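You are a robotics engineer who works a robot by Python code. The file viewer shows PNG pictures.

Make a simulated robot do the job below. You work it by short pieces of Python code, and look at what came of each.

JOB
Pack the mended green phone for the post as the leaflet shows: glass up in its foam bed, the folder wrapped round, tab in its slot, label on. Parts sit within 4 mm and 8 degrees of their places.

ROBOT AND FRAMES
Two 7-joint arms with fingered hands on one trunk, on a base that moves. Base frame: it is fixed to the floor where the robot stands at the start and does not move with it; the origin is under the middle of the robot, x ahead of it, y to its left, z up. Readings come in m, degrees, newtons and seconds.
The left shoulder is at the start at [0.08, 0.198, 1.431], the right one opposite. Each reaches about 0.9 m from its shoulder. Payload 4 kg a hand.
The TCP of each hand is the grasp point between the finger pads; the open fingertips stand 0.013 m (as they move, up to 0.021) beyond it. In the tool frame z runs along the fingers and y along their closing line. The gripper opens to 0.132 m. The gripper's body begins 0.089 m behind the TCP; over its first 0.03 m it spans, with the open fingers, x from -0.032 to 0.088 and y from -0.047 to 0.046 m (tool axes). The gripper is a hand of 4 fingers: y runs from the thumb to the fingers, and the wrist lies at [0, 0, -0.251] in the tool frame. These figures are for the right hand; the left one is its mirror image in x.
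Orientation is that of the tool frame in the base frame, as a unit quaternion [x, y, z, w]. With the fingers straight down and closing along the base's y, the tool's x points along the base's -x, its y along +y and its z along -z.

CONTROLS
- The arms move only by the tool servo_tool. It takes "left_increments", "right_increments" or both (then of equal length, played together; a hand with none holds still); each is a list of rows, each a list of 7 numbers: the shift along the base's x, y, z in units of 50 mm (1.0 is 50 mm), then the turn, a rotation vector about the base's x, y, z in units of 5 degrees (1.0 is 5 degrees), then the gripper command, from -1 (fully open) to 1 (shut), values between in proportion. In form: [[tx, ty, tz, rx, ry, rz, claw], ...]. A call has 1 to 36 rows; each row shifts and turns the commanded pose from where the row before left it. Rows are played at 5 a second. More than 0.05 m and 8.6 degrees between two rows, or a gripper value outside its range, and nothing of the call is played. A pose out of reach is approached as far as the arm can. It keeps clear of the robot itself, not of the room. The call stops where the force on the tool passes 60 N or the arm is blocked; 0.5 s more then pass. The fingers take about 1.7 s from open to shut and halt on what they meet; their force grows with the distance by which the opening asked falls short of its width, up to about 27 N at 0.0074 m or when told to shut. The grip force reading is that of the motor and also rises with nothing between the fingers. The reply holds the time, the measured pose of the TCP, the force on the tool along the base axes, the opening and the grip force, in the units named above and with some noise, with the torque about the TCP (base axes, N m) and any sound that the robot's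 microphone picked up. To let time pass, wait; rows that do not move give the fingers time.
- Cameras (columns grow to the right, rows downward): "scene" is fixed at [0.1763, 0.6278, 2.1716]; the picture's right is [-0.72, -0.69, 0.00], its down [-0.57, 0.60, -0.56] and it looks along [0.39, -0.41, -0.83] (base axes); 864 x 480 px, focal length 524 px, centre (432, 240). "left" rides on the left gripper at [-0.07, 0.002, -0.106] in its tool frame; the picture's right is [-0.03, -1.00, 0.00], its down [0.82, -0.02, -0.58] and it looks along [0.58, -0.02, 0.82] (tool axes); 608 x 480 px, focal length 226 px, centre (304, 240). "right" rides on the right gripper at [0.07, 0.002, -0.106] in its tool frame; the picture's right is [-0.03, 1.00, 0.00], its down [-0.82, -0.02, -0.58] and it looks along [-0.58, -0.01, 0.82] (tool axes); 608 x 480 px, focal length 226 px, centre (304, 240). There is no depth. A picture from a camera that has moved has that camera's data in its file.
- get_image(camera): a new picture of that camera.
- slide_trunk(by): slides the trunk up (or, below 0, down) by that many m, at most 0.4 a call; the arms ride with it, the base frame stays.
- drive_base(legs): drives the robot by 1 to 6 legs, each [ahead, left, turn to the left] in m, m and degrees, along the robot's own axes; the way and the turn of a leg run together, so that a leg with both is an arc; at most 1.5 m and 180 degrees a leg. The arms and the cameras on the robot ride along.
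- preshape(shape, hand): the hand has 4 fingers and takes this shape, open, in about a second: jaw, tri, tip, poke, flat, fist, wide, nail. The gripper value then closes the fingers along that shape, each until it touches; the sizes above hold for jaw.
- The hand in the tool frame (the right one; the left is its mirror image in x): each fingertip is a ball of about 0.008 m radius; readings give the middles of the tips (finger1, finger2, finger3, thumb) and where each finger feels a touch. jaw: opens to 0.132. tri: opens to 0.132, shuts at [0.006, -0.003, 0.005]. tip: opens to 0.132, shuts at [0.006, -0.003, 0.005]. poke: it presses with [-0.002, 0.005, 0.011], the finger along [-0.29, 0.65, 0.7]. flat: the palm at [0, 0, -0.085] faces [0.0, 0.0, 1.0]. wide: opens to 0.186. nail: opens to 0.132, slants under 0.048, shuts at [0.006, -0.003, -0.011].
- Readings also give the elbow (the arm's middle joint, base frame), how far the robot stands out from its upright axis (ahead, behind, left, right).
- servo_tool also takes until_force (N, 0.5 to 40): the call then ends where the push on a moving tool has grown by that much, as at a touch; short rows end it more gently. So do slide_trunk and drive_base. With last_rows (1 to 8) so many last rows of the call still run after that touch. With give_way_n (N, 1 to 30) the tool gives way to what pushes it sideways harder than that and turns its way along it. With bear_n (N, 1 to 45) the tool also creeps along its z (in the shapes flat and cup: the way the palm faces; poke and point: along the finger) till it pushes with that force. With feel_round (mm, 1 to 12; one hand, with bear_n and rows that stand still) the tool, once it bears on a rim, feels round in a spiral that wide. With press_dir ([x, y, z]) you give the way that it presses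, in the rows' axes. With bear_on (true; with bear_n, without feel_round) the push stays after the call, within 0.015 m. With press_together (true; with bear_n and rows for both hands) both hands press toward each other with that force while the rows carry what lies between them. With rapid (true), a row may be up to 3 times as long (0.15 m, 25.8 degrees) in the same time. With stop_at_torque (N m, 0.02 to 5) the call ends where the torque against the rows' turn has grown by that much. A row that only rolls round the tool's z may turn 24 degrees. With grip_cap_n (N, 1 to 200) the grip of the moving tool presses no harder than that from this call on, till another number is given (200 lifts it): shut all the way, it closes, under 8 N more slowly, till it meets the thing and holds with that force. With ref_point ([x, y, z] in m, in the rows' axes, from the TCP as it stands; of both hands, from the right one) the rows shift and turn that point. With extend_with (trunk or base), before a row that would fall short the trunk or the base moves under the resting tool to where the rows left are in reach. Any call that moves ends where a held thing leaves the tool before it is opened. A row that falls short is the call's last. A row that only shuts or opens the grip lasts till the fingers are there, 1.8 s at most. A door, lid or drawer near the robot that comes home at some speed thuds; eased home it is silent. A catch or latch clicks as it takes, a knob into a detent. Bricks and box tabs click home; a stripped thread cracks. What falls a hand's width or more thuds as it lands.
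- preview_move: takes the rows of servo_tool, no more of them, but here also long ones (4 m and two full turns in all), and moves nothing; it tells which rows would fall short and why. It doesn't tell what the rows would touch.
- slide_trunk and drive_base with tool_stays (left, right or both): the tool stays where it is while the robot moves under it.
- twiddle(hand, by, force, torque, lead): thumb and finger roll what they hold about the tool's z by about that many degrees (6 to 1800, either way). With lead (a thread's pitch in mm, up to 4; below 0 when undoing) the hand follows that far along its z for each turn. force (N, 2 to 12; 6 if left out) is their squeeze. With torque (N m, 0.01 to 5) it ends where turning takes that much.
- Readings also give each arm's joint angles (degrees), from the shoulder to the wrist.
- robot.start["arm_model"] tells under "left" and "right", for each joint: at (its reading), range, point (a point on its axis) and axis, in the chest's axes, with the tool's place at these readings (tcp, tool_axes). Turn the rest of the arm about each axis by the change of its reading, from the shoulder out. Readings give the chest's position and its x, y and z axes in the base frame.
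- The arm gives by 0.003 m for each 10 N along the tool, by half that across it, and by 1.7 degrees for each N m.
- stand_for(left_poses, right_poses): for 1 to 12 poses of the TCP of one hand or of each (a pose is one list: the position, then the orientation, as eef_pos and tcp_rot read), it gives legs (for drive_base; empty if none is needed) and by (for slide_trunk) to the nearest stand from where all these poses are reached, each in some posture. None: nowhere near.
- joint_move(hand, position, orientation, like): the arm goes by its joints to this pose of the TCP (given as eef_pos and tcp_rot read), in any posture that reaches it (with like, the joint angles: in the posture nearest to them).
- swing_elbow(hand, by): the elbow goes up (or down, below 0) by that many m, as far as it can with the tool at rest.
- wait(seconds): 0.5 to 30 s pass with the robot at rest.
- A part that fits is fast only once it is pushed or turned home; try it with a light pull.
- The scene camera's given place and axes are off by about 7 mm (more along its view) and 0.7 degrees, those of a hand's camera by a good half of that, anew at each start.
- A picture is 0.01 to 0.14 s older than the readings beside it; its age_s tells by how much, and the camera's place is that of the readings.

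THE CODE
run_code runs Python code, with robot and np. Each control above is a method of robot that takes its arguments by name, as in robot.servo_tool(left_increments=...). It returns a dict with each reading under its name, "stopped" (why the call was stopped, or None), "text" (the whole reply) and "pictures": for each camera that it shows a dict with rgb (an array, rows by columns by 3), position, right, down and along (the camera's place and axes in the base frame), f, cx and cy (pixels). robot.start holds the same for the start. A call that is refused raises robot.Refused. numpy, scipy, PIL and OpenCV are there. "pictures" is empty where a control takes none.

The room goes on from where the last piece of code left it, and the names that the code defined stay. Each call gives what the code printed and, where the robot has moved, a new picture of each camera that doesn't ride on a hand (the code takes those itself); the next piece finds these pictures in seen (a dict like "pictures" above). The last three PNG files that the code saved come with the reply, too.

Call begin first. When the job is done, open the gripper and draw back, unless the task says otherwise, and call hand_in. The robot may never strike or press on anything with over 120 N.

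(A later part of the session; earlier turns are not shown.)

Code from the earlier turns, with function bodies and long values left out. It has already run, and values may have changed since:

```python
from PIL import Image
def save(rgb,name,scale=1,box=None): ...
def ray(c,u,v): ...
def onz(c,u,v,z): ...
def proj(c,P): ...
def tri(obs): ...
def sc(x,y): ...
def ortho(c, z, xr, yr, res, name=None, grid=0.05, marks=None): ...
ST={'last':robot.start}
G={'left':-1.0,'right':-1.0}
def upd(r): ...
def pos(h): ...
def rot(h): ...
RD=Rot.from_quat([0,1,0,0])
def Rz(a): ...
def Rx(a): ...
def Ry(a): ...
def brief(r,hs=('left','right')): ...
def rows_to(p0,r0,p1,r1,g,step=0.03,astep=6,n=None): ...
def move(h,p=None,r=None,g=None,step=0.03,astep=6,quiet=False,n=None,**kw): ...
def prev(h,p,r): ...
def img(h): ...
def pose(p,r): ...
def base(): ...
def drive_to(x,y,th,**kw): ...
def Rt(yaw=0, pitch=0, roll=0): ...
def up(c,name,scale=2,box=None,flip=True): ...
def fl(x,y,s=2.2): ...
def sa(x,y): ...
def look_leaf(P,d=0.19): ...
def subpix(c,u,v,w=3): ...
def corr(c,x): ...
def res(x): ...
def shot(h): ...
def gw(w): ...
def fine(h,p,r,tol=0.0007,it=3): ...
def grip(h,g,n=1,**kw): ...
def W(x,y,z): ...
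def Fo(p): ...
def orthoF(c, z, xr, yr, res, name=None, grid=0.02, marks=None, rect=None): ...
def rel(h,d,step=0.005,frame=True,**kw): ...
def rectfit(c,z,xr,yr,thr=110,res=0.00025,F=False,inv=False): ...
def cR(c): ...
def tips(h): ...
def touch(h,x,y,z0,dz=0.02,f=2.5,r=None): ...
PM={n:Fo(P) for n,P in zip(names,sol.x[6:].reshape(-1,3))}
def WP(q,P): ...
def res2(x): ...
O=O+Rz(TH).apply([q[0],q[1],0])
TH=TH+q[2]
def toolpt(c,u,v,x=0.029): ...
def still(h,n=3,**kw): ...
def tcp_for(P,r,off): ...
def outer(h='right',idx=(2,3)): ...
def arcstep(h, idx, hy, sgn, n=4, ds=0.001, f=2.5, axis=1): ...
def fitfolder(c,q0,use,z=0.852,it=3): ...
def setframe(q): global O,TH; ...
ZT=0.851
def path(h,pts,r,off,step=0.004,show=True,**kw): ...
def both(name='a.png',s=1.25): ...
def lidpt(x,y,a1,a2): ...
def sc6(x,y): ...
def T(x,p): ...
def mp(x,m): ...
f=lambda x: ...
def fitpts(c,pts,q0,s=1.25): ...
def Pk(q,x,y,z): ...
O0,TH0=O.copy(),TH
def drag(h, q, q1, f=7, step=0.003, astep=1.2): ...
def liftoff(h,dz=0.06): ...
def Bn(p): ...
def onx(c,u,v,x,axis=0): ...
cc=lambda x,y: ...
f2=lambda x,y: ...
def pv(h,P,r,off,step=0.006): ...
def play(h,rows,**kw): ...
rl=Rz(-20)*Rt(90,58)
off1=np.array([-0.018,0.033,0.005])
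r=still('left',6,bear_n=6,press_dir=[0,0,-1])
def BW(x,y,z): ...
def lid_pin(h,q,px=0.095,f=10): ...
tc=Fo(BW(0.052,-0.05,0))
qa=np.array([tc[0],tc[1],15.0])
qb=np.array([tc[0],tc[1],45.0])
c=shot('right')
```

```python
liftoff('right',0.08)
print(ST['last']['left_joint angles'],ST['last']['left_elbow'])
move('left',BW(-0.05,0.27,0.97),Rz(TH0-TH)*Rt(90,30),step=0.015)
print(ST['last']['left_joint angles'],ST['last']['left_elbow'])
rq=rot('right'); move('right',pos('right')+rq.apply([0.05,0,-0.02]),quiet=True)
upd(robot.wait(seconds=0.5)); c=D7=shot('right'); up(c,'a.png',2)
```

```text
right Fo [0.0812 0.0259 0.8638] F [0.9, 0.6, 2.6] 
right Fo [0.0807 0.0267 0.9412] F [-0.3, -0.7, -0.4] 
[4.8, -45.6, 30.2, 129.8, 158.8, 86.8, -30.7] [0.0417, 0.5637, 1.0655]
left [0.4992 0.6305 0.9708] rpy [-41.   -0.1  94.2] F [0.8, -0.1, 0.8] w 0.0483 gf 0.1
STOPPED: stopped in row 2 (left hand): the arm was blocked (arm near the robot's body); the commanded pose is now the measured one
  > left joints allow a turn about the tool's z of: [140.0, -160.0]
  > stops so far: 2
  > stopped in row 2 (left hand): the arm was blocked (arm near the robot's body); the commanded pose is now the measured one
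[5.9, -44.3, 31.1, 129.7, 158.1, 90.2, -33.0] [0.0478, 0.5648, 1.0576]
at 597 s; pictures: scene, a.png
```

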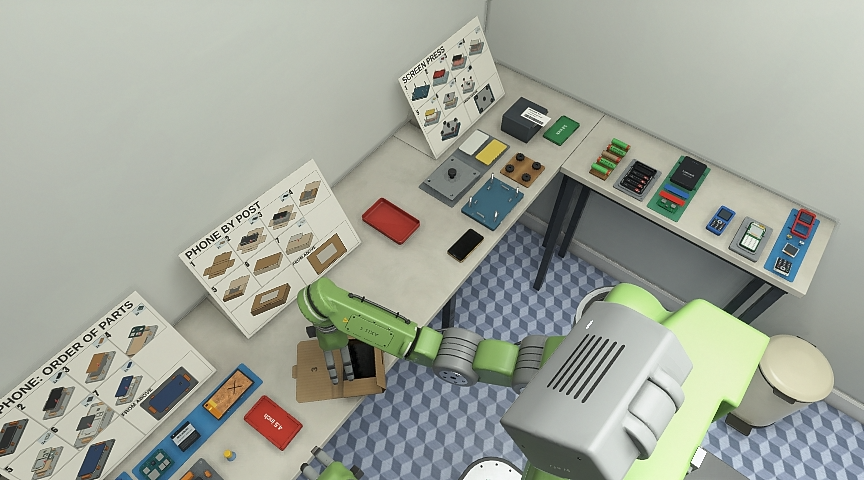

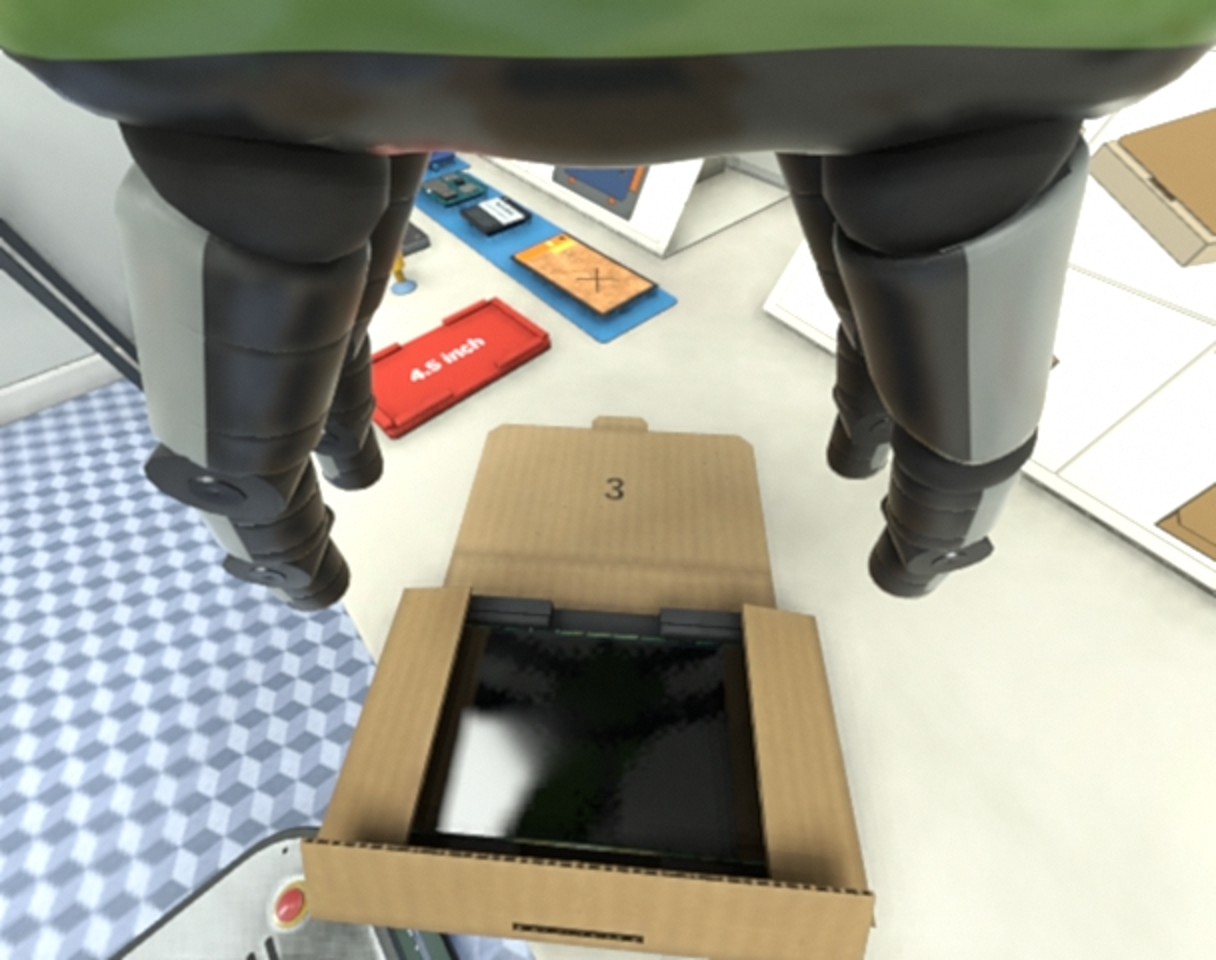

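```python
r=rel('left',Rz(-TH).apply([0.03,-0.015,-0.005]),step=0.006); print(r['left_joint angles'],r['left_elbow'])
if not r['stopped']:
    r=rel('left',Rz(-TH).apply([0.08,0.0,0.01]),step=0.012); print(r['left_joint angles'],r['left_elbow'])
PM.update(cL1=np.array([0.162,0.0832,0.852]),cL2=np.array([0.1698,0.0755,0.852]),cR1=np.array([0.162,-0.0832,0.852]),cR2=np.array([0.1698,-0.0755,0.852]),tL=np.array([0.1698,0.0178,0.852]),tR=np.array([0.1698,-0.0178,0.852]))
q,e=fitpts(D7,dict(cL1=(489,434),cL2=(503,424),cR1=(752,446),cR2=(741,436),n3=(615,489),tL=(592,429),tR=(648,431)),[0.02,-0.04,35],s=2); print(q,e)
setframe(q); print(Bn(O),TH-TH0)
orthoF(D7,0.852,(-0.1,0.2),(-0.15,0.15),0.00035,'b.png',marks=[PM[n] for n in PM]);
```

```text
left Fo [-0.063   0.2161  0.9657] F [0.6, -0.1, 0.3] 
[-0.3, -39.2, 31.0, 124.2, 154.3, 89.2, -26.8] [0.0709, 0.5789, 1.057]
left Fo [0.0158 0.1973 0.9755] F [0.8, -0.7, 0.9] 
[-1.4, -24.6, 34.2, 110.6, 151.3, 94.7, -28.1] [0.1626, 0.5894, 1.0456]
[ 0.0059 -0.032  36.2994] 1.027899793418925
frame [0.6578 0.3902 0.    ] 50.80102271957322
[ 0.0357 -0.0417  0.    ] 45.63158866351016
at 601 s; pictures: scene, b.png
```

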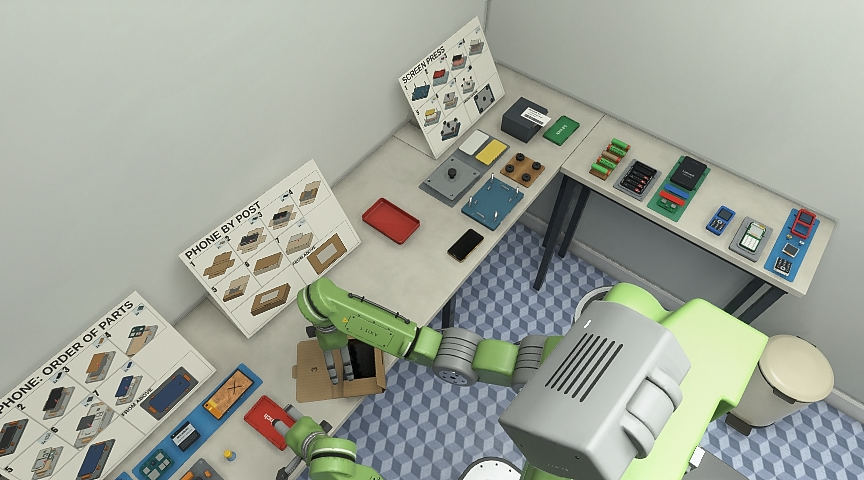

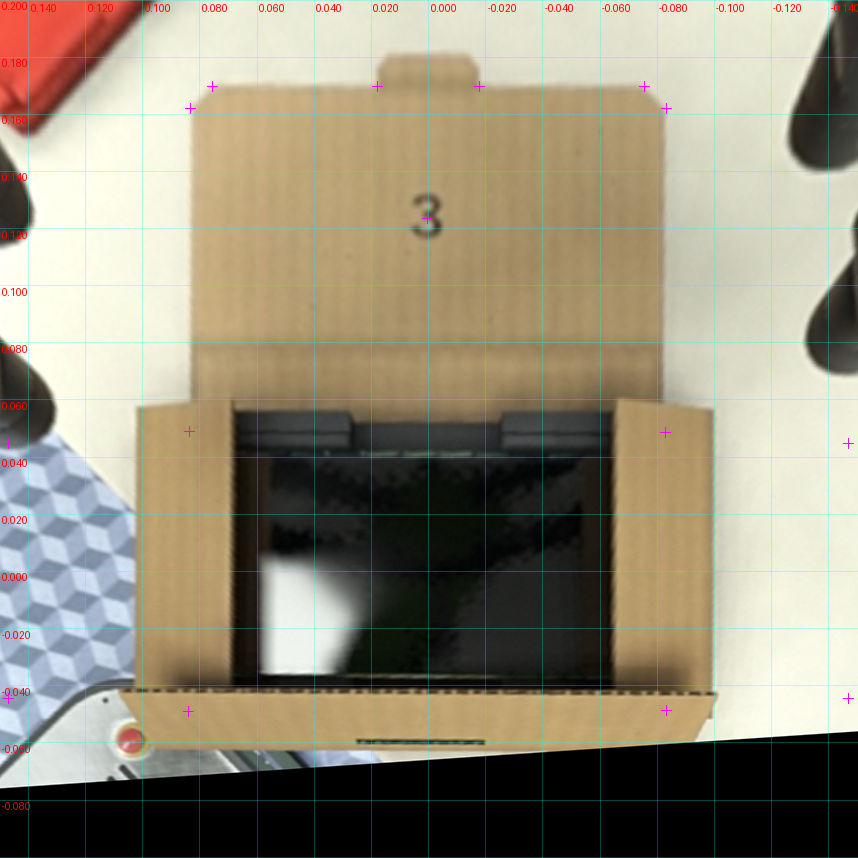

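```python
G['right']=1-2*0.131/0.186; still('right',2)
lid_pin('right',[0,0,0],px=0.093)
tc=Fo(BW(0.052,-0.052,0)); qa=np.array([tc[0],tc[1],26.0]); print(qa)
drag('right',np.zeros(3),qa,f=10,astep=1.5)
qb=np.array([tc[0],tc[1],60.0]); drag('right',qa,qb,f=10,astep=1.5)
c=shot('right'); up(c,'b.png',1.5)
liftoff('right',0.08)
rq=rot('right'); move('right',pos('right')+rq.apply([0.05,0,-0.02]),quiet=True)
upd(robot.wait(seconds=0.5)); c=D8=shot('right'); up(c,'a.png',2)
```

```text
right [0.716  0.4614 0.8804] rpy [-0.4  0.  50.9] F [1.0, 0.2, -0.1] w 0.132 gf 0.1
  > right joints allow a turn about the tool's z of: [140.0, -210.0]
  > stops so far: 2
[[ 0.0777  0.0735  0.8581]
 [ 0.1131  0.0732  0.8575]
 [ 0.1135 -0.0753  0.8568]
 [ 0.0762 -0.0748  0.8567]] [-0.7, -0.2, 8.0] [[0.0182, 0.074, 0.011], [-0.0174, 0.0735, 0.0111], [-0.018, -0.073, 0.011], [0.0193, -0.0757, 0.0107]]
[ 0.004  -0.0188 26.    ]
right [0.6978 0.4737 0.8629] rpy [ 0.2 -0.3 76. ] F [2.1, 0.2, 11.1] w 0.1309 gf 0.0
  > right joints allow a turn about the tool's z of: [160.0, -180.0]
  > stops so far: 2
right [0.6444 0.4712 0.8634] rpy [ -0.1  -0.1 110.3] F [2.5, 2.5, 9.9] w 0.1309 gf 0.0
  > right joints allow a turn about the tool's z of: [200.0, -150.0]
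  > stops so far: 2
right Fo [0.0518 0.0637 0.8648] F [2.0, 0.3, 2.7] 
right Fo [0.0512 0.0665 0.9441] F [-0.7, -0.1, -0.7]
at 623 s; pictures: scene, b.png, a.png
```

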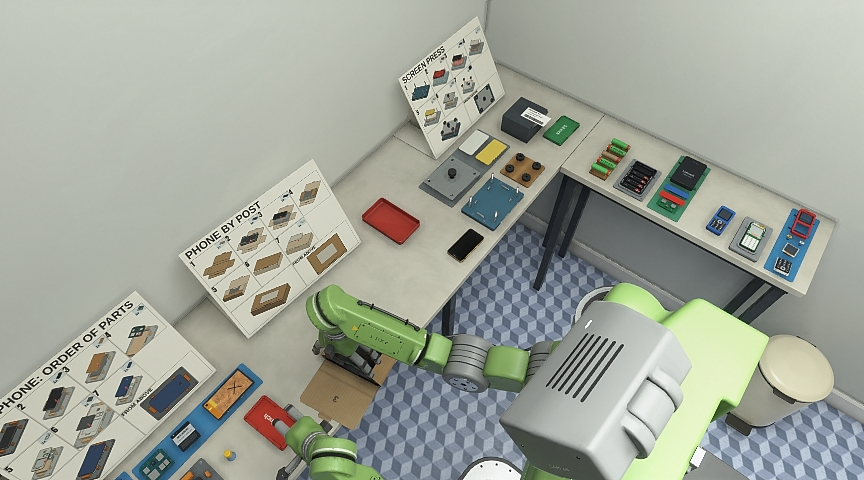

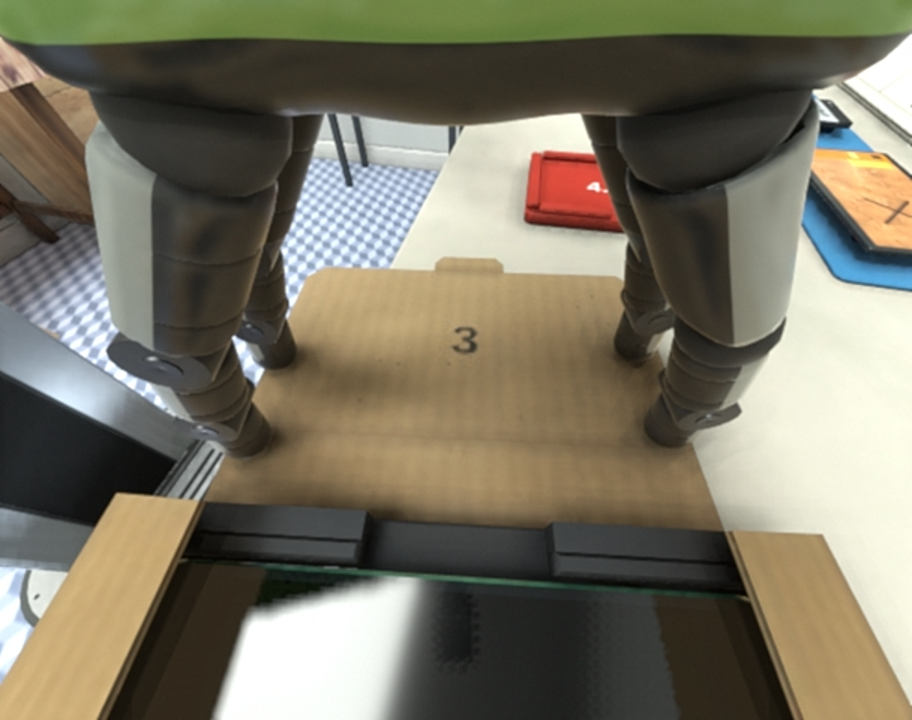

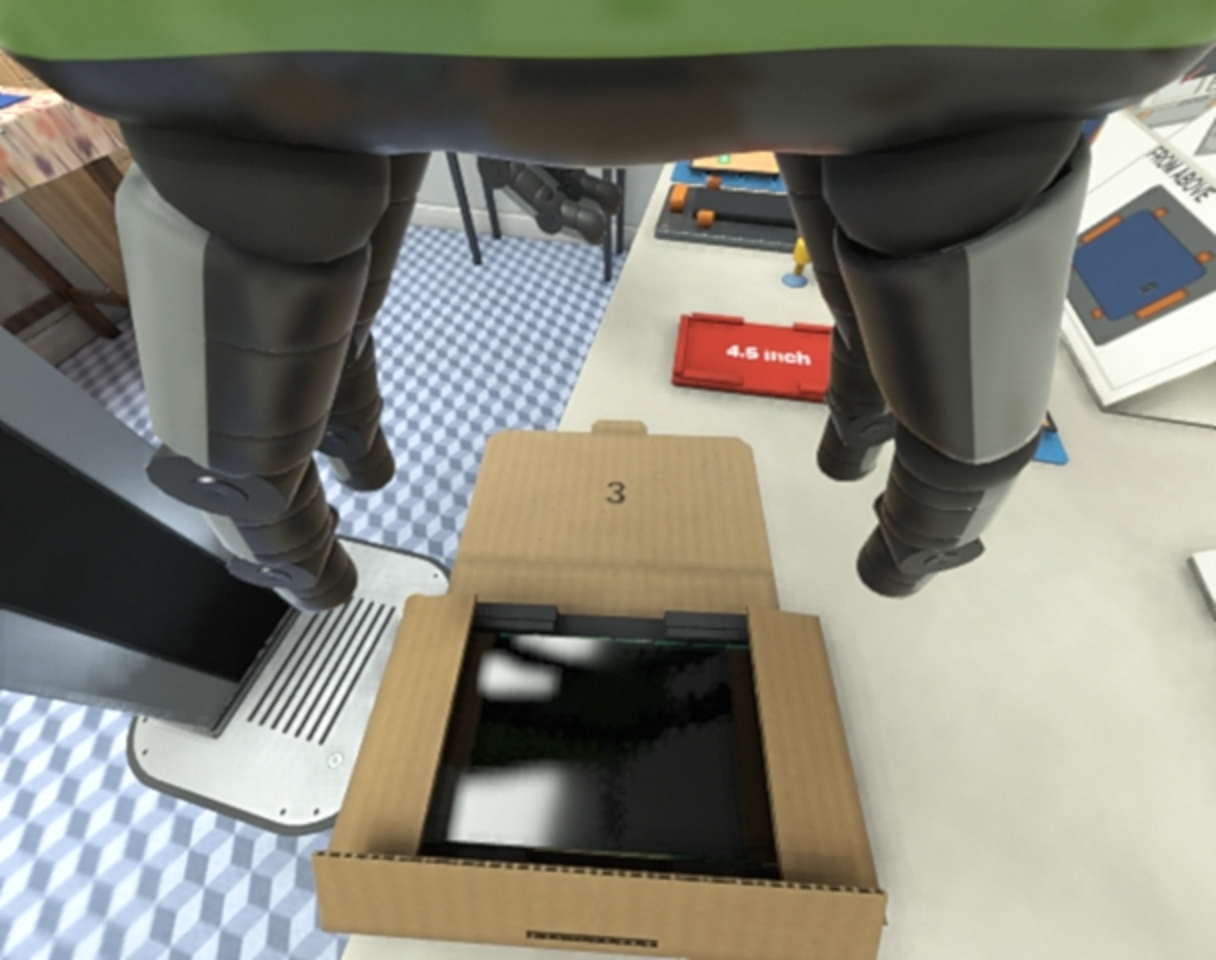

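```python
q,e=fitpts(D8,dict(cL1=(487,441),cL2=(501,431),cR1=(752,447),cR2=(741,438),n3=(616,493),tL=(592,433),tR=(648,435)),[0.0,-0.02,55],s=2); print(q,e)
setframe(q); print(Bn(O),TH-TH0)
orthoF(D8,0.852,(-0.1,0.2),(-0.15,0.15),0.00035,'b.png',marks=[PM[n] for n in PM]+[Fo(BW(-0.0245,y,0)) for y in np.arange(-0.14,0.16,0.02)]);
for x in (0.05,0.12,0.15,0.17): print(x,Bn(W(x,0.0835,0)))
print(ST['last']['text'])
```

```text
[ 0.0019 -0.0201 56.1457] 1.1958058089374504
frame [0.6746 0.3789 0.    ] 106.94675120760246
[ 0.0515 -0.0545  0.    ] 101.77731715153939
0.05 [-0.0405 -0.0226  0.    ]
0.12 [-0.0548  0.046   0.    ]
0.15 [-0.0609  0.0753  0.    ]
0.17 [-0.065   0.0949  0.    ]
t: 623.0
left_eef_pos: [0.6091, 0.6153, 0.9765]
left_tcp_rot: [0.686, -0.638, 0.239, -0.257]
left_force: [0.8, -0.7, 0.7]
left_mean force: [0.06, 0.18, 0.33]
left_moment: [0.01, 0.01, 0.0]
left_grip_width: 0.0483
left_grip_force: 0.1
left_shape: jaw
left_fingertips: [[-0.0181, 0.0339, 0.0056], [0.0182, 0.0334, 0.0061], [0.0177, -0.0339, 0.0051], [-0.0178, -0.0337, 0.0058]]
left_joint angles: [-1.4, -24.5, 34.2, 110.6, 151.3, 94.7, -28.0]
left_elbow: [0.1611, 0.585, 1.0449]
right_eef_pos: [0.6589, 0.4218, 0.9629]
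right_tcp_rot: [0.822, -0.569, -0.004, 0.0]
right_force: [0.7, -0.5, -0.5]
right_mean force: [0.01, 0.72, 0.02]
right_moment: [0.02, 0.01, 0.01]
right_grip_width: 0.1313
right_grip_force: 0.1
right_shape: wide
right_fingertips: [[0.0174, 0.0746, 0.0051], [-0.0179, 0.0721, 0.0049], [-0.0183, -0.0741, 0.0061], [0.0179, -0.0729, 0.005]]
right_joint angles: [-21.6, 18.4, 38.7, 54.8, 121.4, 146.3, -52.7]
right_elbow: [0.3908, 0.2866, 1.1338]
trunk travel left (down, up): [-0.766, 0.074]
robot x, y, heading: [0.1101, 0.3829, 4.9]
stands out: [0.642, 0.275, 0.284, 0.285]
chest position: [0.1069, 0.3828, 1.3564]
chest axes: [[0.9961, 0.0887, -0.002], [-0.0887, 0.9961, -0.0004], [0.002, 0.0006, 1.0]]
stops so far: 2
at 623 s; pictures: b.png
```

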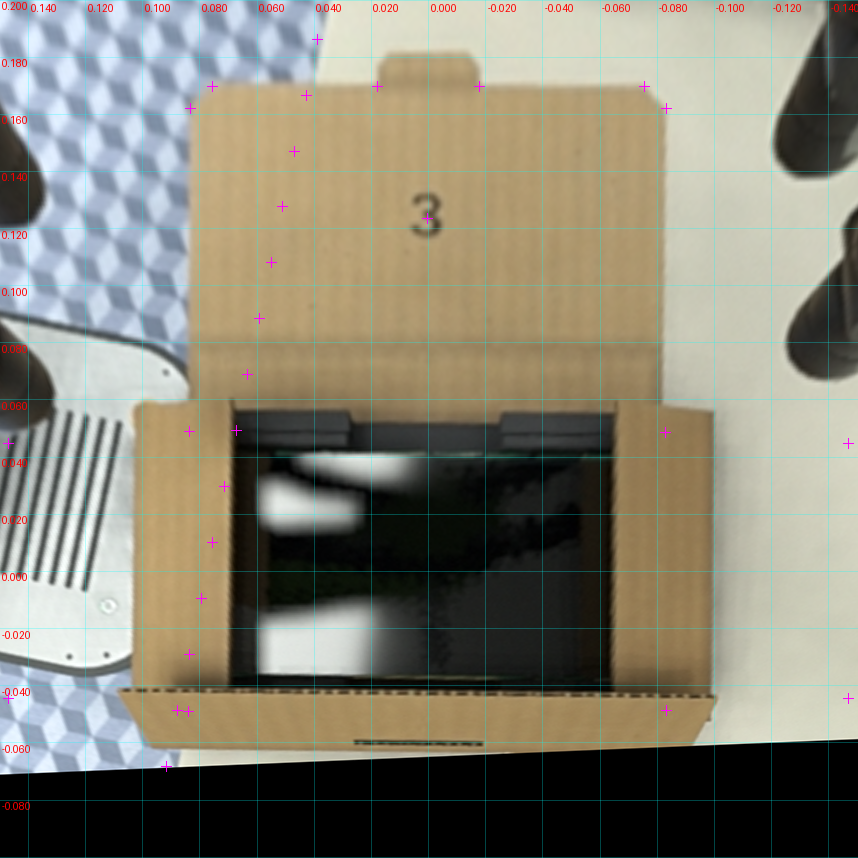

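```python
lid_pin('right',[0,0,0],px=0.10)
tc=Fo(BW(0.035,-0.055,0)); qa=np.array([tc[0],tc[1],11.5]); print(qa)
drag('right',np.zeros(3),qa,f=10,astep=1.0,step=0.002)
r=still('right',4,bear_n=8,bear_on=True)
c=D9=shot('right'); up(c,'a.png',2)
```

```text
right [0.6452 0.4751 0.8799] rpy [ -0.1   0.2 107.1] F [0.1, -0.2, 0.6] w 0.1313 gf 0.1
  > right joints allow a turn about the tool's z of: [200.0, -150.0]
  > stops so far: 2
[[ 0.0819  0.072   0.8572]
 [ 0.1186  0.0729  0.8568]
 [ 0.1183 -0.0746  0.8576]
 [ 0.0825 -0.0758  0.8579]] [-0.2, -0.3, 9.9] [[0.019, 0.0748, 0.0098], [-0.0173, 0.0745, 0.0115], [-0.018, -0.0732, 0.0109], [0.0183, -0.0724, 0.0113]]
[ 0.0028  0.0162 11.5   ]
right [0.614  0.4666 0.8633] rpy [ -0.3  -0.2 118.6] F [2.6, 2.1, 10.0] w 0.13 gf 0.1
  > right joints allow a turn about the tool's z of: [210.0, -140.0]
  > stops so far: 2
at 635 s; pictures: scene, a.png
```

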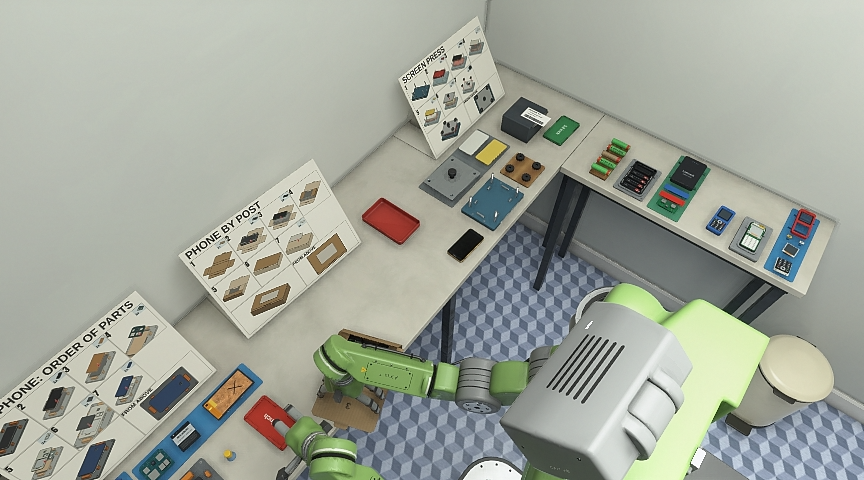

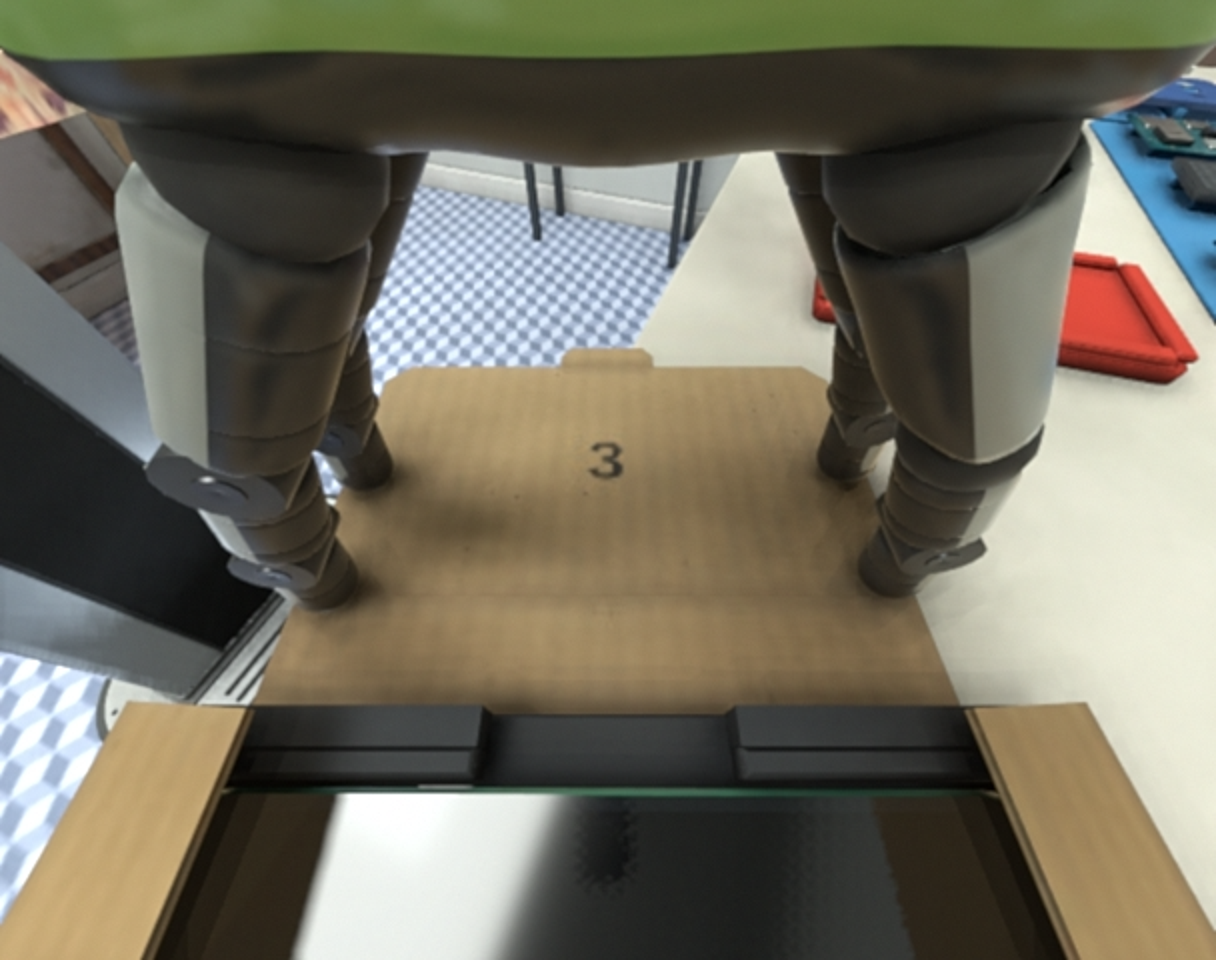

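```python
q,e=fitpts(D9,dict(cL2=(409,367),cR2=(801,367),n3=(605,461),tL=(560,367),tR=(653,367)),[0.0,0.016,10],s=2); print(q,e)
setframe(q); print(Bn(O),TH-TH0)
edge=[Fo(onz(D9,*f2(*p),0.851)) for p in [(740,154),(690,255),(640,345)]]; print(edge,[Bn(W(*e_)) for e_ in edge])
G['left']=gw(0.065)
rl=Rz(TH0-TH+4)*Rt(90,55); offIl=np.array([0.018,0.0405,0.005])
for P in [(0.178,0.008,0.835),(0.178,0.06,0.835)]: print(Bn(W(*P)))
move('left',tcp_for(W(0.22,0.06,0.93),rl,offIl),rl,step=0.015); print(ST['last']['left_joint angles'],tips('left'))
```

```text
[ 0.0013  0.017  10.2822] 0.707024070888508
frame [0.658  0.3752 0.    ] 117.2289027000773
[ 0.0346 -0.0566  0.    ] 112.05946864401423
[array([ 0.3787, -0.0881,  0.851 ]), array([ 0.253 , -0.0415,  0.851 ]), array([ 0.1839, -0.0138,  0.851 ])] [array([-0.026 ,  0.3274,  0.851 ]), array([-0.0219,  0.1934,  0.851 ]), array([-0.0218,  0.119 ,  0.851 ])]
[-0.0397  0.1053  0.835 ]
[-0.0879  0.0858  0.835 ]
left [0.5193 0.5644 0.9659] rpy [-55.    0.3  99.2] F [-0.3, 0.2, 0.8] w 0.0651 gf 0.1
  > left joints allow a turn about the tool's z of: [190.0, -160.0]
  > stops so far: 2
[-25.5, -43.1, 20.4, 127.9, 132.8, 67.5, 16.3] [[0.2541 0.0485 0.9297]
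 [0.2203 0.0604 0.9294]
 [0.2059 0.016  0.9958]
 [0.2403 0.0042 0.9962]]
at 637 s; pictures: scene
```

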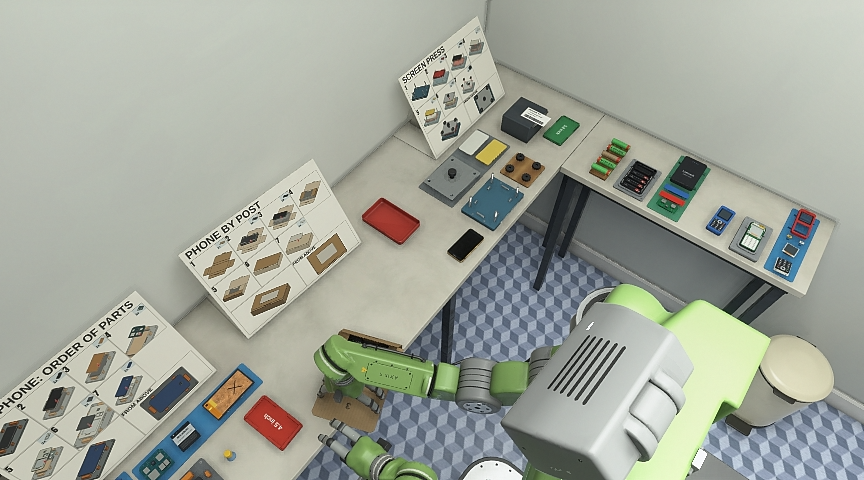

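```python
path('left',[(0.21,0.03,0.89),(0.205,0.02,0.838)],rl,offIl,step=0.008,until_force=3)
path('left',[(0.1805,0.007,0.838)],rl,offIl,step=0.003,until_force=3)
def fixpt(h,P,r,off,tol=0.0007,it=4):
    for i in range(it):
        e=W(*P)-(pos(h)+rot(h).apply(off))
        if np.linalg.norm(e)<tol: break
        play(h,[list(0.7*e/0.05)+[0,0,0,G[h]],[0]*6+[G[h]]])
    print(h,'fix',Fo(pos(h)+rot(h).apply(off)),ST['last'][h+'_force'])
fixpt('left',(0.1805,0.007,0.838),rl,offIl)
def zoom2(name,pt,half=55,s=6):
    I=Image.new('RGB',(2*2*half*s,2*half*s))
    out={}
    for i,h in enumerate(('left','right')):
        c=shot(h); u,v=proj(c,W(*pt)); u=int(np.clip(u,half,608-half)); v=int(np.clip(v,half,480-half))
        I.paste(Image.fromarray(c['rgb']).crop((u-half,v-half,u+half,v+half)).resize((2*half*s,)*2,Image.BICUBIC).rotate(180),(i*2*half*s,0))
        out[h]=(c,u+half,v+half,s,i*2*half*s)
    I.save(name); return out
def zpx(Z,h,x,y):
    c,u1,v1,s,x0=Z[h]; return c,u1-(x-x0)/s,v1-y/s
zoom2('a.png',(0.172,0,0.855))
HZ=0.8515
path('left',[(0.181,0.007,HZ-0.007),(0.1825,0.007,HZ-0.002),(0.182,0.006,HZ+0.004),(0.1785,0.004,HZ+0.0095)],rl,offIl,step=0.001,until_force=4)
zoom2('b.png',(0.172,0,0.855));
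```

```text
left pt [0.2055 0.0201 0.8387] F [ 0.8  0.  -0.1] [] 
  > stops so far: 2
left pt [0.1795 0.0062 0.836 ] F [-0.4  0.2  0.2] [] 
  > stops so far: 2
left fix [0.1805 0.0079 0.8378] [0.3, 1.0, -0.4]
left pt [0.1791 0.0027 0.8618] F [ 2.7  1.2 -0.1] [False, True, False, False] 
  > stops so far: 2
at 653 s; pictures: scene, a.png, b.png
```

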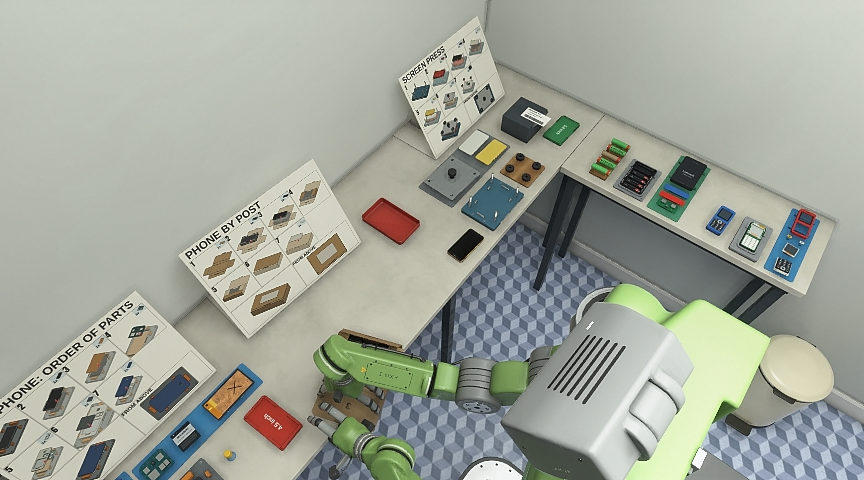

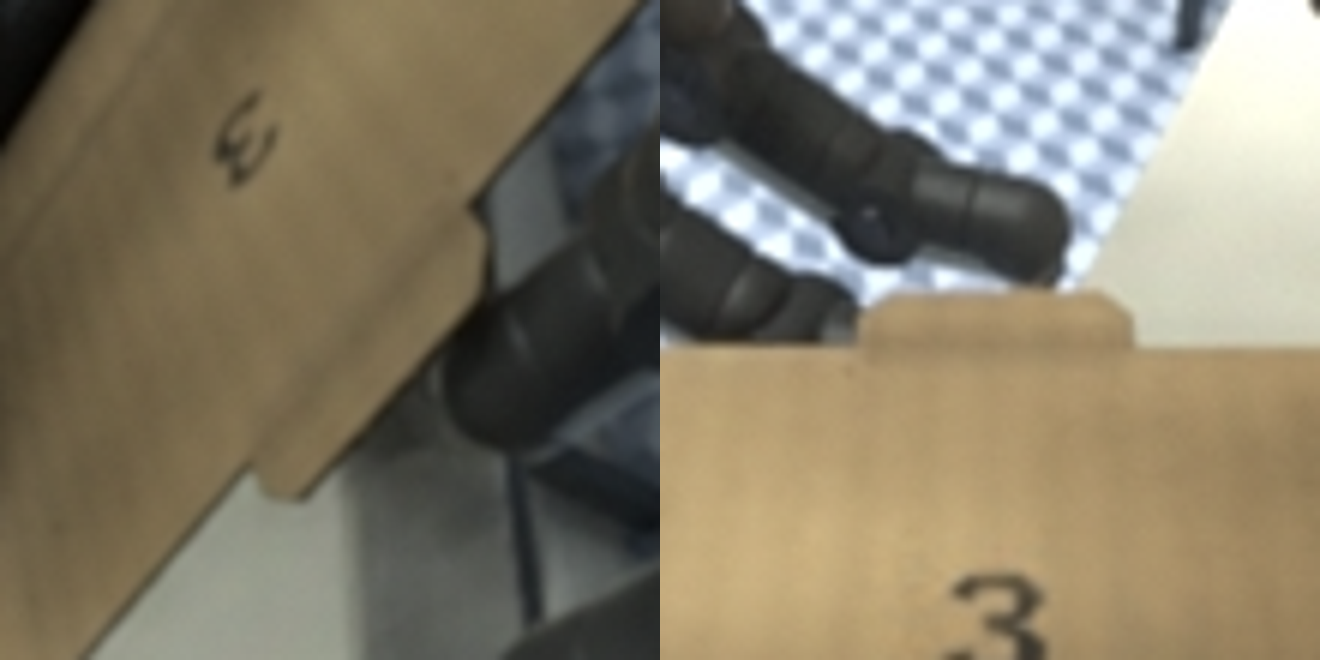

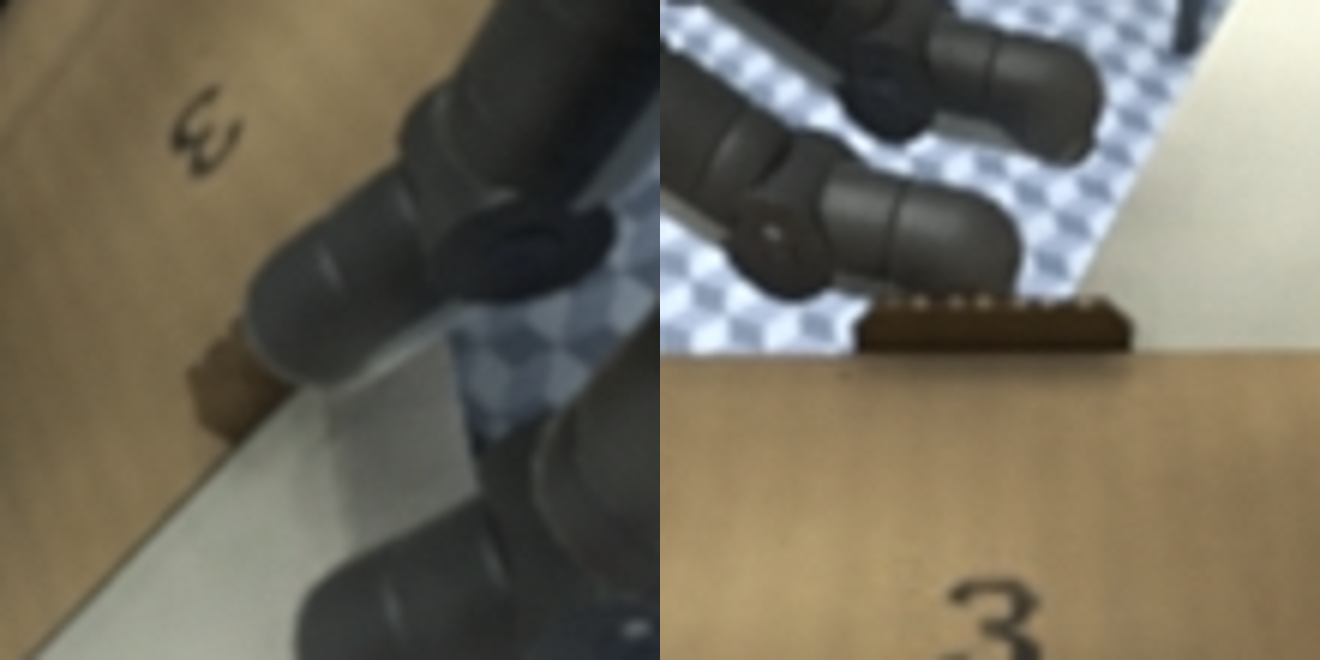

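```python
import inspect
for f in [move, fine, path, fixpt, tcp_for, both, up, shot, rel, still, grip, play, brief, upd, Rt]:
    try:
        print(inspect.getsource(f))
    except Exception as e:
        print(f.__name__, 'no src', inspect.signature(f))
print(O, TH, G)
print(brief(ST['last']))
both('now')
```

```text
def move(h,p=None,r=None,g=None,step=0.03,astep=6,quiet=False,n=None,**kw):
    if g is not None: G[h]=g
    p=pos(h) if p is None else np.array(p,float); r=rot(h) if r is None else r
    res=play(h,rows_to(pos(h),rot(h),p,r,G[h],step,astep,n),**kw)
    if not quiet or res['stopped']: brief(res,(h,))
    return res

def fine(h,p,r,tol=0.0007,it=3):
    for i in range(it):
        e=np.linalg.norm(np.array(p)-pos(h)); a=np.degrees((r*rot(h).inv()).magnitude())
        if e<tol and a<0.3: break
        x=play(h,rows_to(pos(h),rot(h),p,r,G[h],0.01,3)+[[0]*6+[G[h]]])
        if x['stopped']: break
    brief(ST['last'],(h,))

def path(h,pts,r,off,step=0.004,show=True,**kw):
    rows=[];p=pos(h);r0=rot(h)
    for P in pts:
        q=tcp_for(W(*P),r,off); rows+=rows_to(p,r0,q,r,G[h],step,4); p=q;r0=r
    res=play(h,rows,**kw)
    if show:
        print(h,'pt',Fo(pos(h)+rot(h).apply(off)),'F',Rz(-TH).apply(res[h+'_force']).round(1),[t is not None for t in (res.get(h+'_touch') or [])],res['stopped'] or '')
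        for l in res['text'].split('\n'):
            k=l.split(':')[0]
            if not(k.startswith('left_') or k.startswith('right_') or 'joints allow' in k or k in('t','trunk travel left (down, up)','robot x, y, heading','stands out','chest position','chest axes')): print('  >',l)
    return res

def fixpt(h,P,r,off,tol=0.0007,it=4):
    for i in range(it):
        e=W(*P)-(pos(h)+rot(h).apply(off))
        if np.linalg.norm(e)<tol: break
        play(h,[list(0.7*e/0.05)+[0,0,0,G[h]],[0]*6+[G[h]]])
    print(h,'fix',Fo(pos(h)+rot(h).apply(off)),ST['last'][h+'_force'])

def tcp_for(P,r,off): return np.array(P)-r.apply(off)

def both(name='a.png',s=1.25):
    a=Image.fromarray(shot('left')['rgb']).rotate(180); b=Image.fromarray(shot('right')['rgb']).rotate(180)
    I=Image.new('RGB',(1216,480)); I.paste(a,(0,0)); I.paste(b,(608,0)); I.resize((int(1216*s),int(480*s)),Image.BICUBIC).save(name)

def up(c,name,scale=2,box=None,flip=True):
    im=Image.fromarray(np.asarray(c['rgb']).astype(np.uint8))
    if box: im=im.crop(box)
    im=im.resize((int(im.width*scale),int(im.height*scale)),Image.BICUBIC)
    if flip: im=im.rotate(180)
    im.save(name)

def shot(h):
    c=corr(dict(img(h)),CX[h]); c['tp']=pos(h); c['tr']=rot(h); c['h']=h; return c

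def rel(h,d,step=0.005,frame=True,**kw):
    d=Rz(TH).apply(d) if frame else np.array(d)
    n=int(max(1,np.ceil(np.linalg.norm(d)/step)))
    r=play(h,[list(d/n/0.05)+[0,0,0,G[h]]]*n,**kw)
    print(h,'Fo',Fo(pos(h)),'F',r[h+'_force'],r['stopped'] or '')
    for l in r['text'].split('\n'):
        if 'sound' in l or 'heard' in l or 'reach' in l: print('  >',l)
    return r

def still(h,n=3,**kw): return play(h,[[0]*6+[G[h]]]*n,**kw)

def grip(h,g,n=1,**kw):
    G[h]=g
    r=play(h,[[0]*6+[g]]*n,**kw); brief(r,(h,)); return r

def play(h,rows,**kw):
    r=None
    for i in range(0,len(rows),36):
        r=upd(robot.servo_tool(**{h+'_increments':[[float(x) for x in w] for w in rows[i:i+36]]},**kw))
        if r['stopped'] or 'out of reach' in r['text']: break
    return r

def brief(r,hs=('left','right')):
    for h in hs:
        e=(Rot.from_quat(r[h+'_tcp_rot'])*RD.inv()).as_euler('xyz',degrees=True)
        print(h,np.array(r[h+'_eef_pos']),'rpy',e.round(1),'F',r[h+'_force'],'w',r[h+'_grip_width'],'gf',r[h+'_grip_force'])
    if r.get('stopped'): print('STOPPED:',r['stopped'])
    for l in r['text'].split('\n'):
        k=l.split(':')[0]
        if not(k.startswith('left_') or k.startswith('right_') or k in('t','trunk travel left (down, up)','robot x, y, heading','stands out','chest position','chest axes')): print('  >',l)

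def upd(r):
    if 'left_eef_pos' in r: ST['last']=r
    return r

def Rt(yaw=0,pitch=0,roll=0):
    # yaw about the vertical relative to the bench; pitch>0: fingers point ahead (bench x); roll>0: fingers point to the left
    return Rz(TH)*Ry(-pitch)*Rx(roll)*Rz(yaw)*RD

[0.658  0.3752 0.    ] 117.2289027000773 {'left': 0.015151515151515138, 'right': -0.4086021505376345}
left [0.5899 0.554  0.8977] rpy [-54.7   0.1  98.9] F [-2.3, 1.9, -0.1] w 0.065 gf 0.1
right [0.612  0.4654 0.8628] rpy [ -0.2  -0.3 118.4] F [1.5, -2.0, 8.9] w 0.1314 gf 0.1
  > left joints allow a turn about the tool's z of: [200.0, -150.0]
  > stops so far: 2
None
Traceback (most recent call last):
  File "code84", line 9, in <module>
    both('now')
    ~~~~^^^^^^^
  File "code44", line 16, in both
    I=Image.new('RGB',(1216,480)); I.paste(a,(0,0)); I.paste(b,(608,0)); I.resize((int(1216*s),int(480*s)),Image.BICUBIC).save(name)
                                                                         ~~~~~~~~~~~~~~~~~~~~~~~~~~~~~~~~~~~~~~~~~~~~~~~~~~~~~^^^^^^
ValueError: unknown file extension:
at 653 s; pictures: none, as the robot has not moved
```

```python
both('now.png')
print(PM)
print(offIl, HZ)
```

```text
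{'FL': array([-0.1115,  0.0792,  0.852 ]), 'FR': array([-0.1115, -0.0792,  0.852 ]), 'LF': array([0.0488, 0.0836, 0.852 ]), 'LN': array([-0.049 ,  0.0842,  0.852 ]), 'RF': array([ 0.0486, -0.0831,  0.852 ]), 'RN': array([-0.0487, -0.0834,  0.852 ]), 'lF': array([0.0447, 0.147 , 0.852 ]), 'lN': array([-0.0445,  0.147 ,  0.852 ]), 'n3': array([0.1236, 0.0003, 0.852 ]), 'rF': array([ 0.0446, -0.147 ,  0.852 ]), 'rN': array([-0.0445, -0.1471,  0.852 ]), 'cL1': array([0.162 , 0.0832, 0.852 ]), 'cL2': array([0.1698, 0.0755, 0.852 ]), 'cR1': array([ 0.162 , -0.0832,  0.852 ]), 'cR2': array([ 0.1698, -0.0755,  0.852 ]), 'tL': array([0.1698, 0.0178, 0.852 ]), 'tR': array([ 0.1698, -0.0178,  0.852 ])}
[0.018  0.0405 0.005 ] 0.8515
at 653 s; pictures: now.png
```

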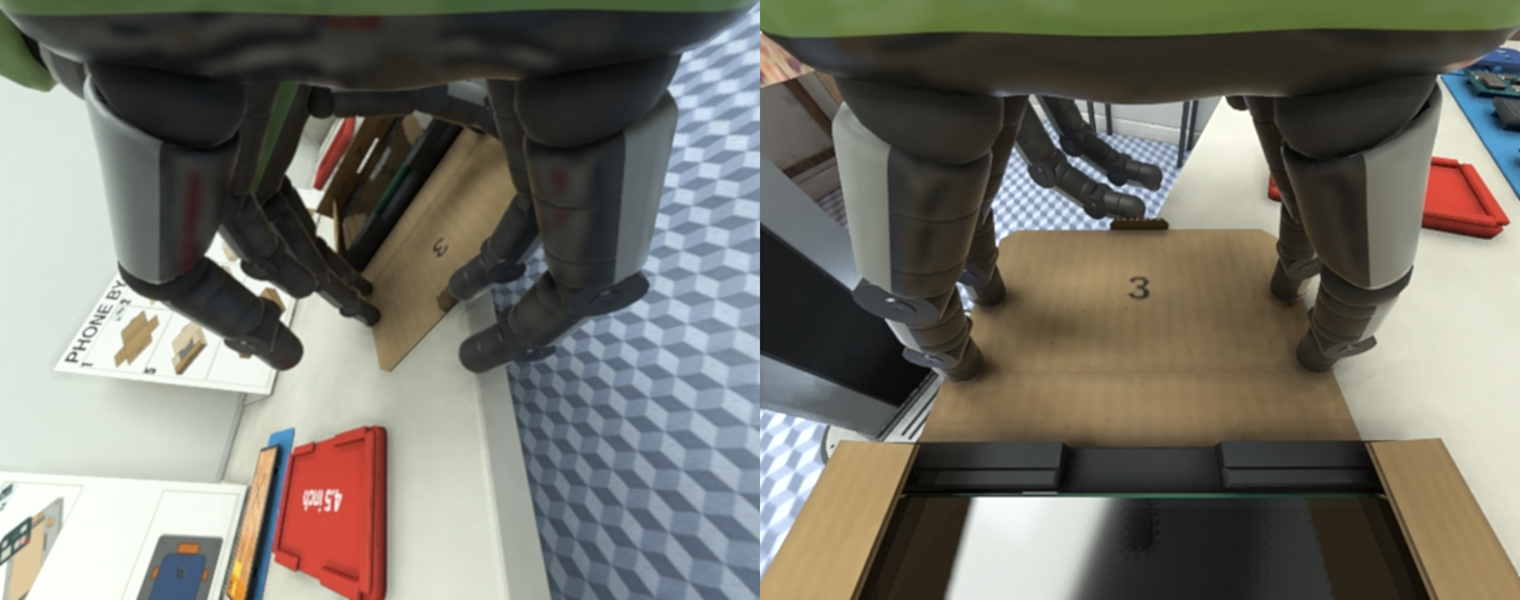

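```python
path('left',[(0.1768,0.0027,HZ+0.0108),(0.1744,0.0027,HZ+0.0112)],rl,offIl,step=0.001)
fixpt('left',(0.1744,0.0027,HZ+0.0112),rl,offIl,it=2)
print(tips('left'), ST['last'].get('left_touch'))
Z=zoom2('z1.png',(0.17,0,0.858),half=45,s=7)
print(ST['last']['right_force'],tips('right'))
```

```text
left pt [0.1728 0.003  0.8628] F [1.4 0.6 0.7] [False, True, False, False] 
  > stops so far: 2
left fix [0.1741 0.0025 0.8626] [0.4, 0.1, 1.7]
[[ 0.2079 -0.0095  0.8624]
 [ 0.1742  0.0016  0.8626]
 [ 0.16   -0.0416  0.9288]
 [ 0.1944 -0.0533  0.9292]] [None, [0.0228, 0.04, 0.0148], None, None]
[-0.2, -0.7, 8.7] [[ 0.082   0.0736  0.8579]
 [ 0.1178  0.074   0.8572]
 [ 0.1206 -0.0732  0.8574]
 [ 0.0834 -0.0733  0.8567]]
at 657 s; pictures: scene, z1.png
```

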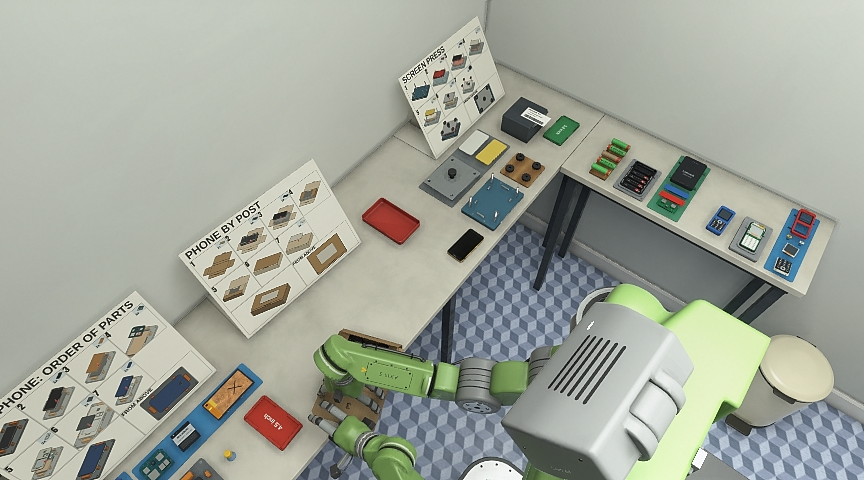

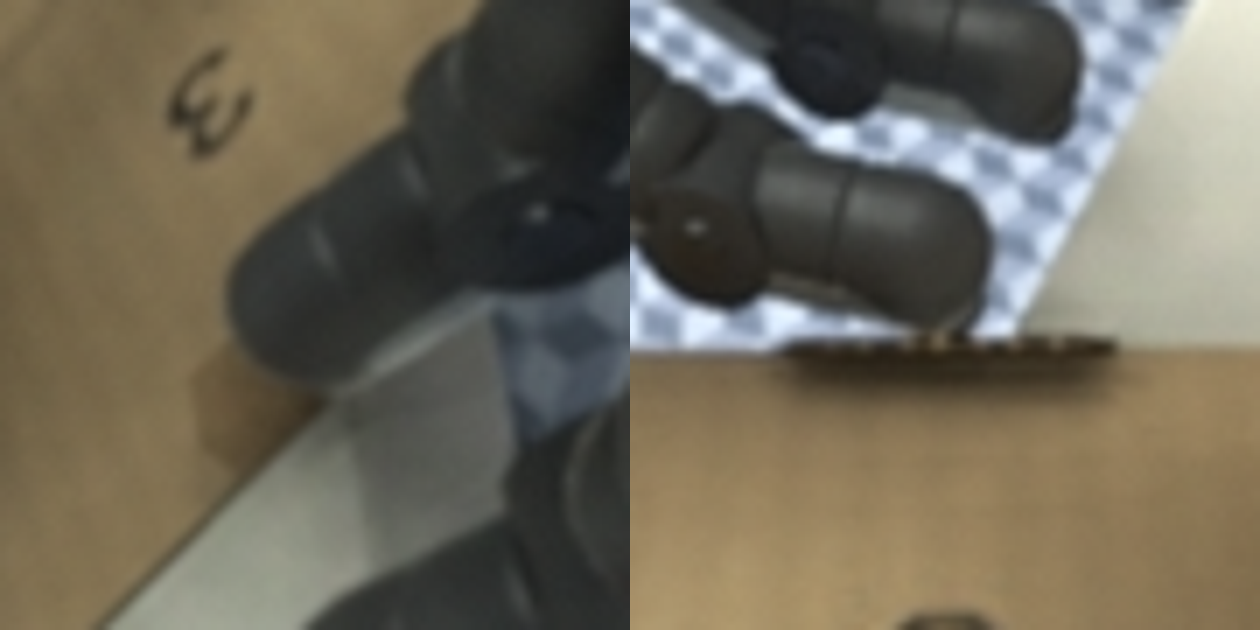

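```python
path('left',[(0.180,0.0027,HZ+0.0125),(0.197,0.0027,HZ+0.016)],rl,offIl,step=0.002)
still('left',3)
Z=zoom2('z1.png',(0.17,0,0.858),half=45,s=7)
cR=Z['right'][0]; cL=Z['left'][0]
print(Fo(cR['position']),Fo(cL['position']))
for a in (60,70,80,90,100,110,120):
    out=[]
    for h in('left','right'):
        c,u1,v1,s,x0=Z[h]
        for y in(-0.018,0.018):
            u,v=proj(c,W(0.1698+0.012*np.cos(np.radians(a)),y,HZ+0.012*np.sin(np.radians(a))))
            out.append((round(x0+(u1-u)*s),round((v1-v)*s)))
    print(a,out)
out=[]
for h in('left','right'):
    c,u1,v1,s,x0=Z[h]
    for y in(-0.018,0.018):
        u,v=proj(c,W(0.1698,y,HZ)); out.append((round(x0+(u1-u)*s),round((v1-v)*s)))
print('hinge',out)
```

```text
left pt [0.1974 0.0033 0.8667] F [ 0.1 -0.5  0. ] [] 
  > stops so far: 2
[ 0.0356 -0.0008  0.9684] [0.3006 0.0408 0.9649]
60 [(193, 455), (431, 192), (1111, 249), (773, 248)]
70 [(182, 441), (417, 179), (1113, 253), (771, 252)]
80 [(173, 428), (404, 166), (1115, 261), (769, 260)]
90 [(166, 416), (395, 155), (1116, 273), (768, 272)]
100 [(161, 405), (387, 146), (1117, 287), (766, 286)]
110 [(160, 396), (383, 139), (1118, 304), (766, 304)]
120 [(161, 389), (382, 134), (1118, 323), (765, 323)]
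hinge [(244, 454), (474, 206), (1107, 363), (778, 362)]
at 660 s; pictures: scene, z1.png
```

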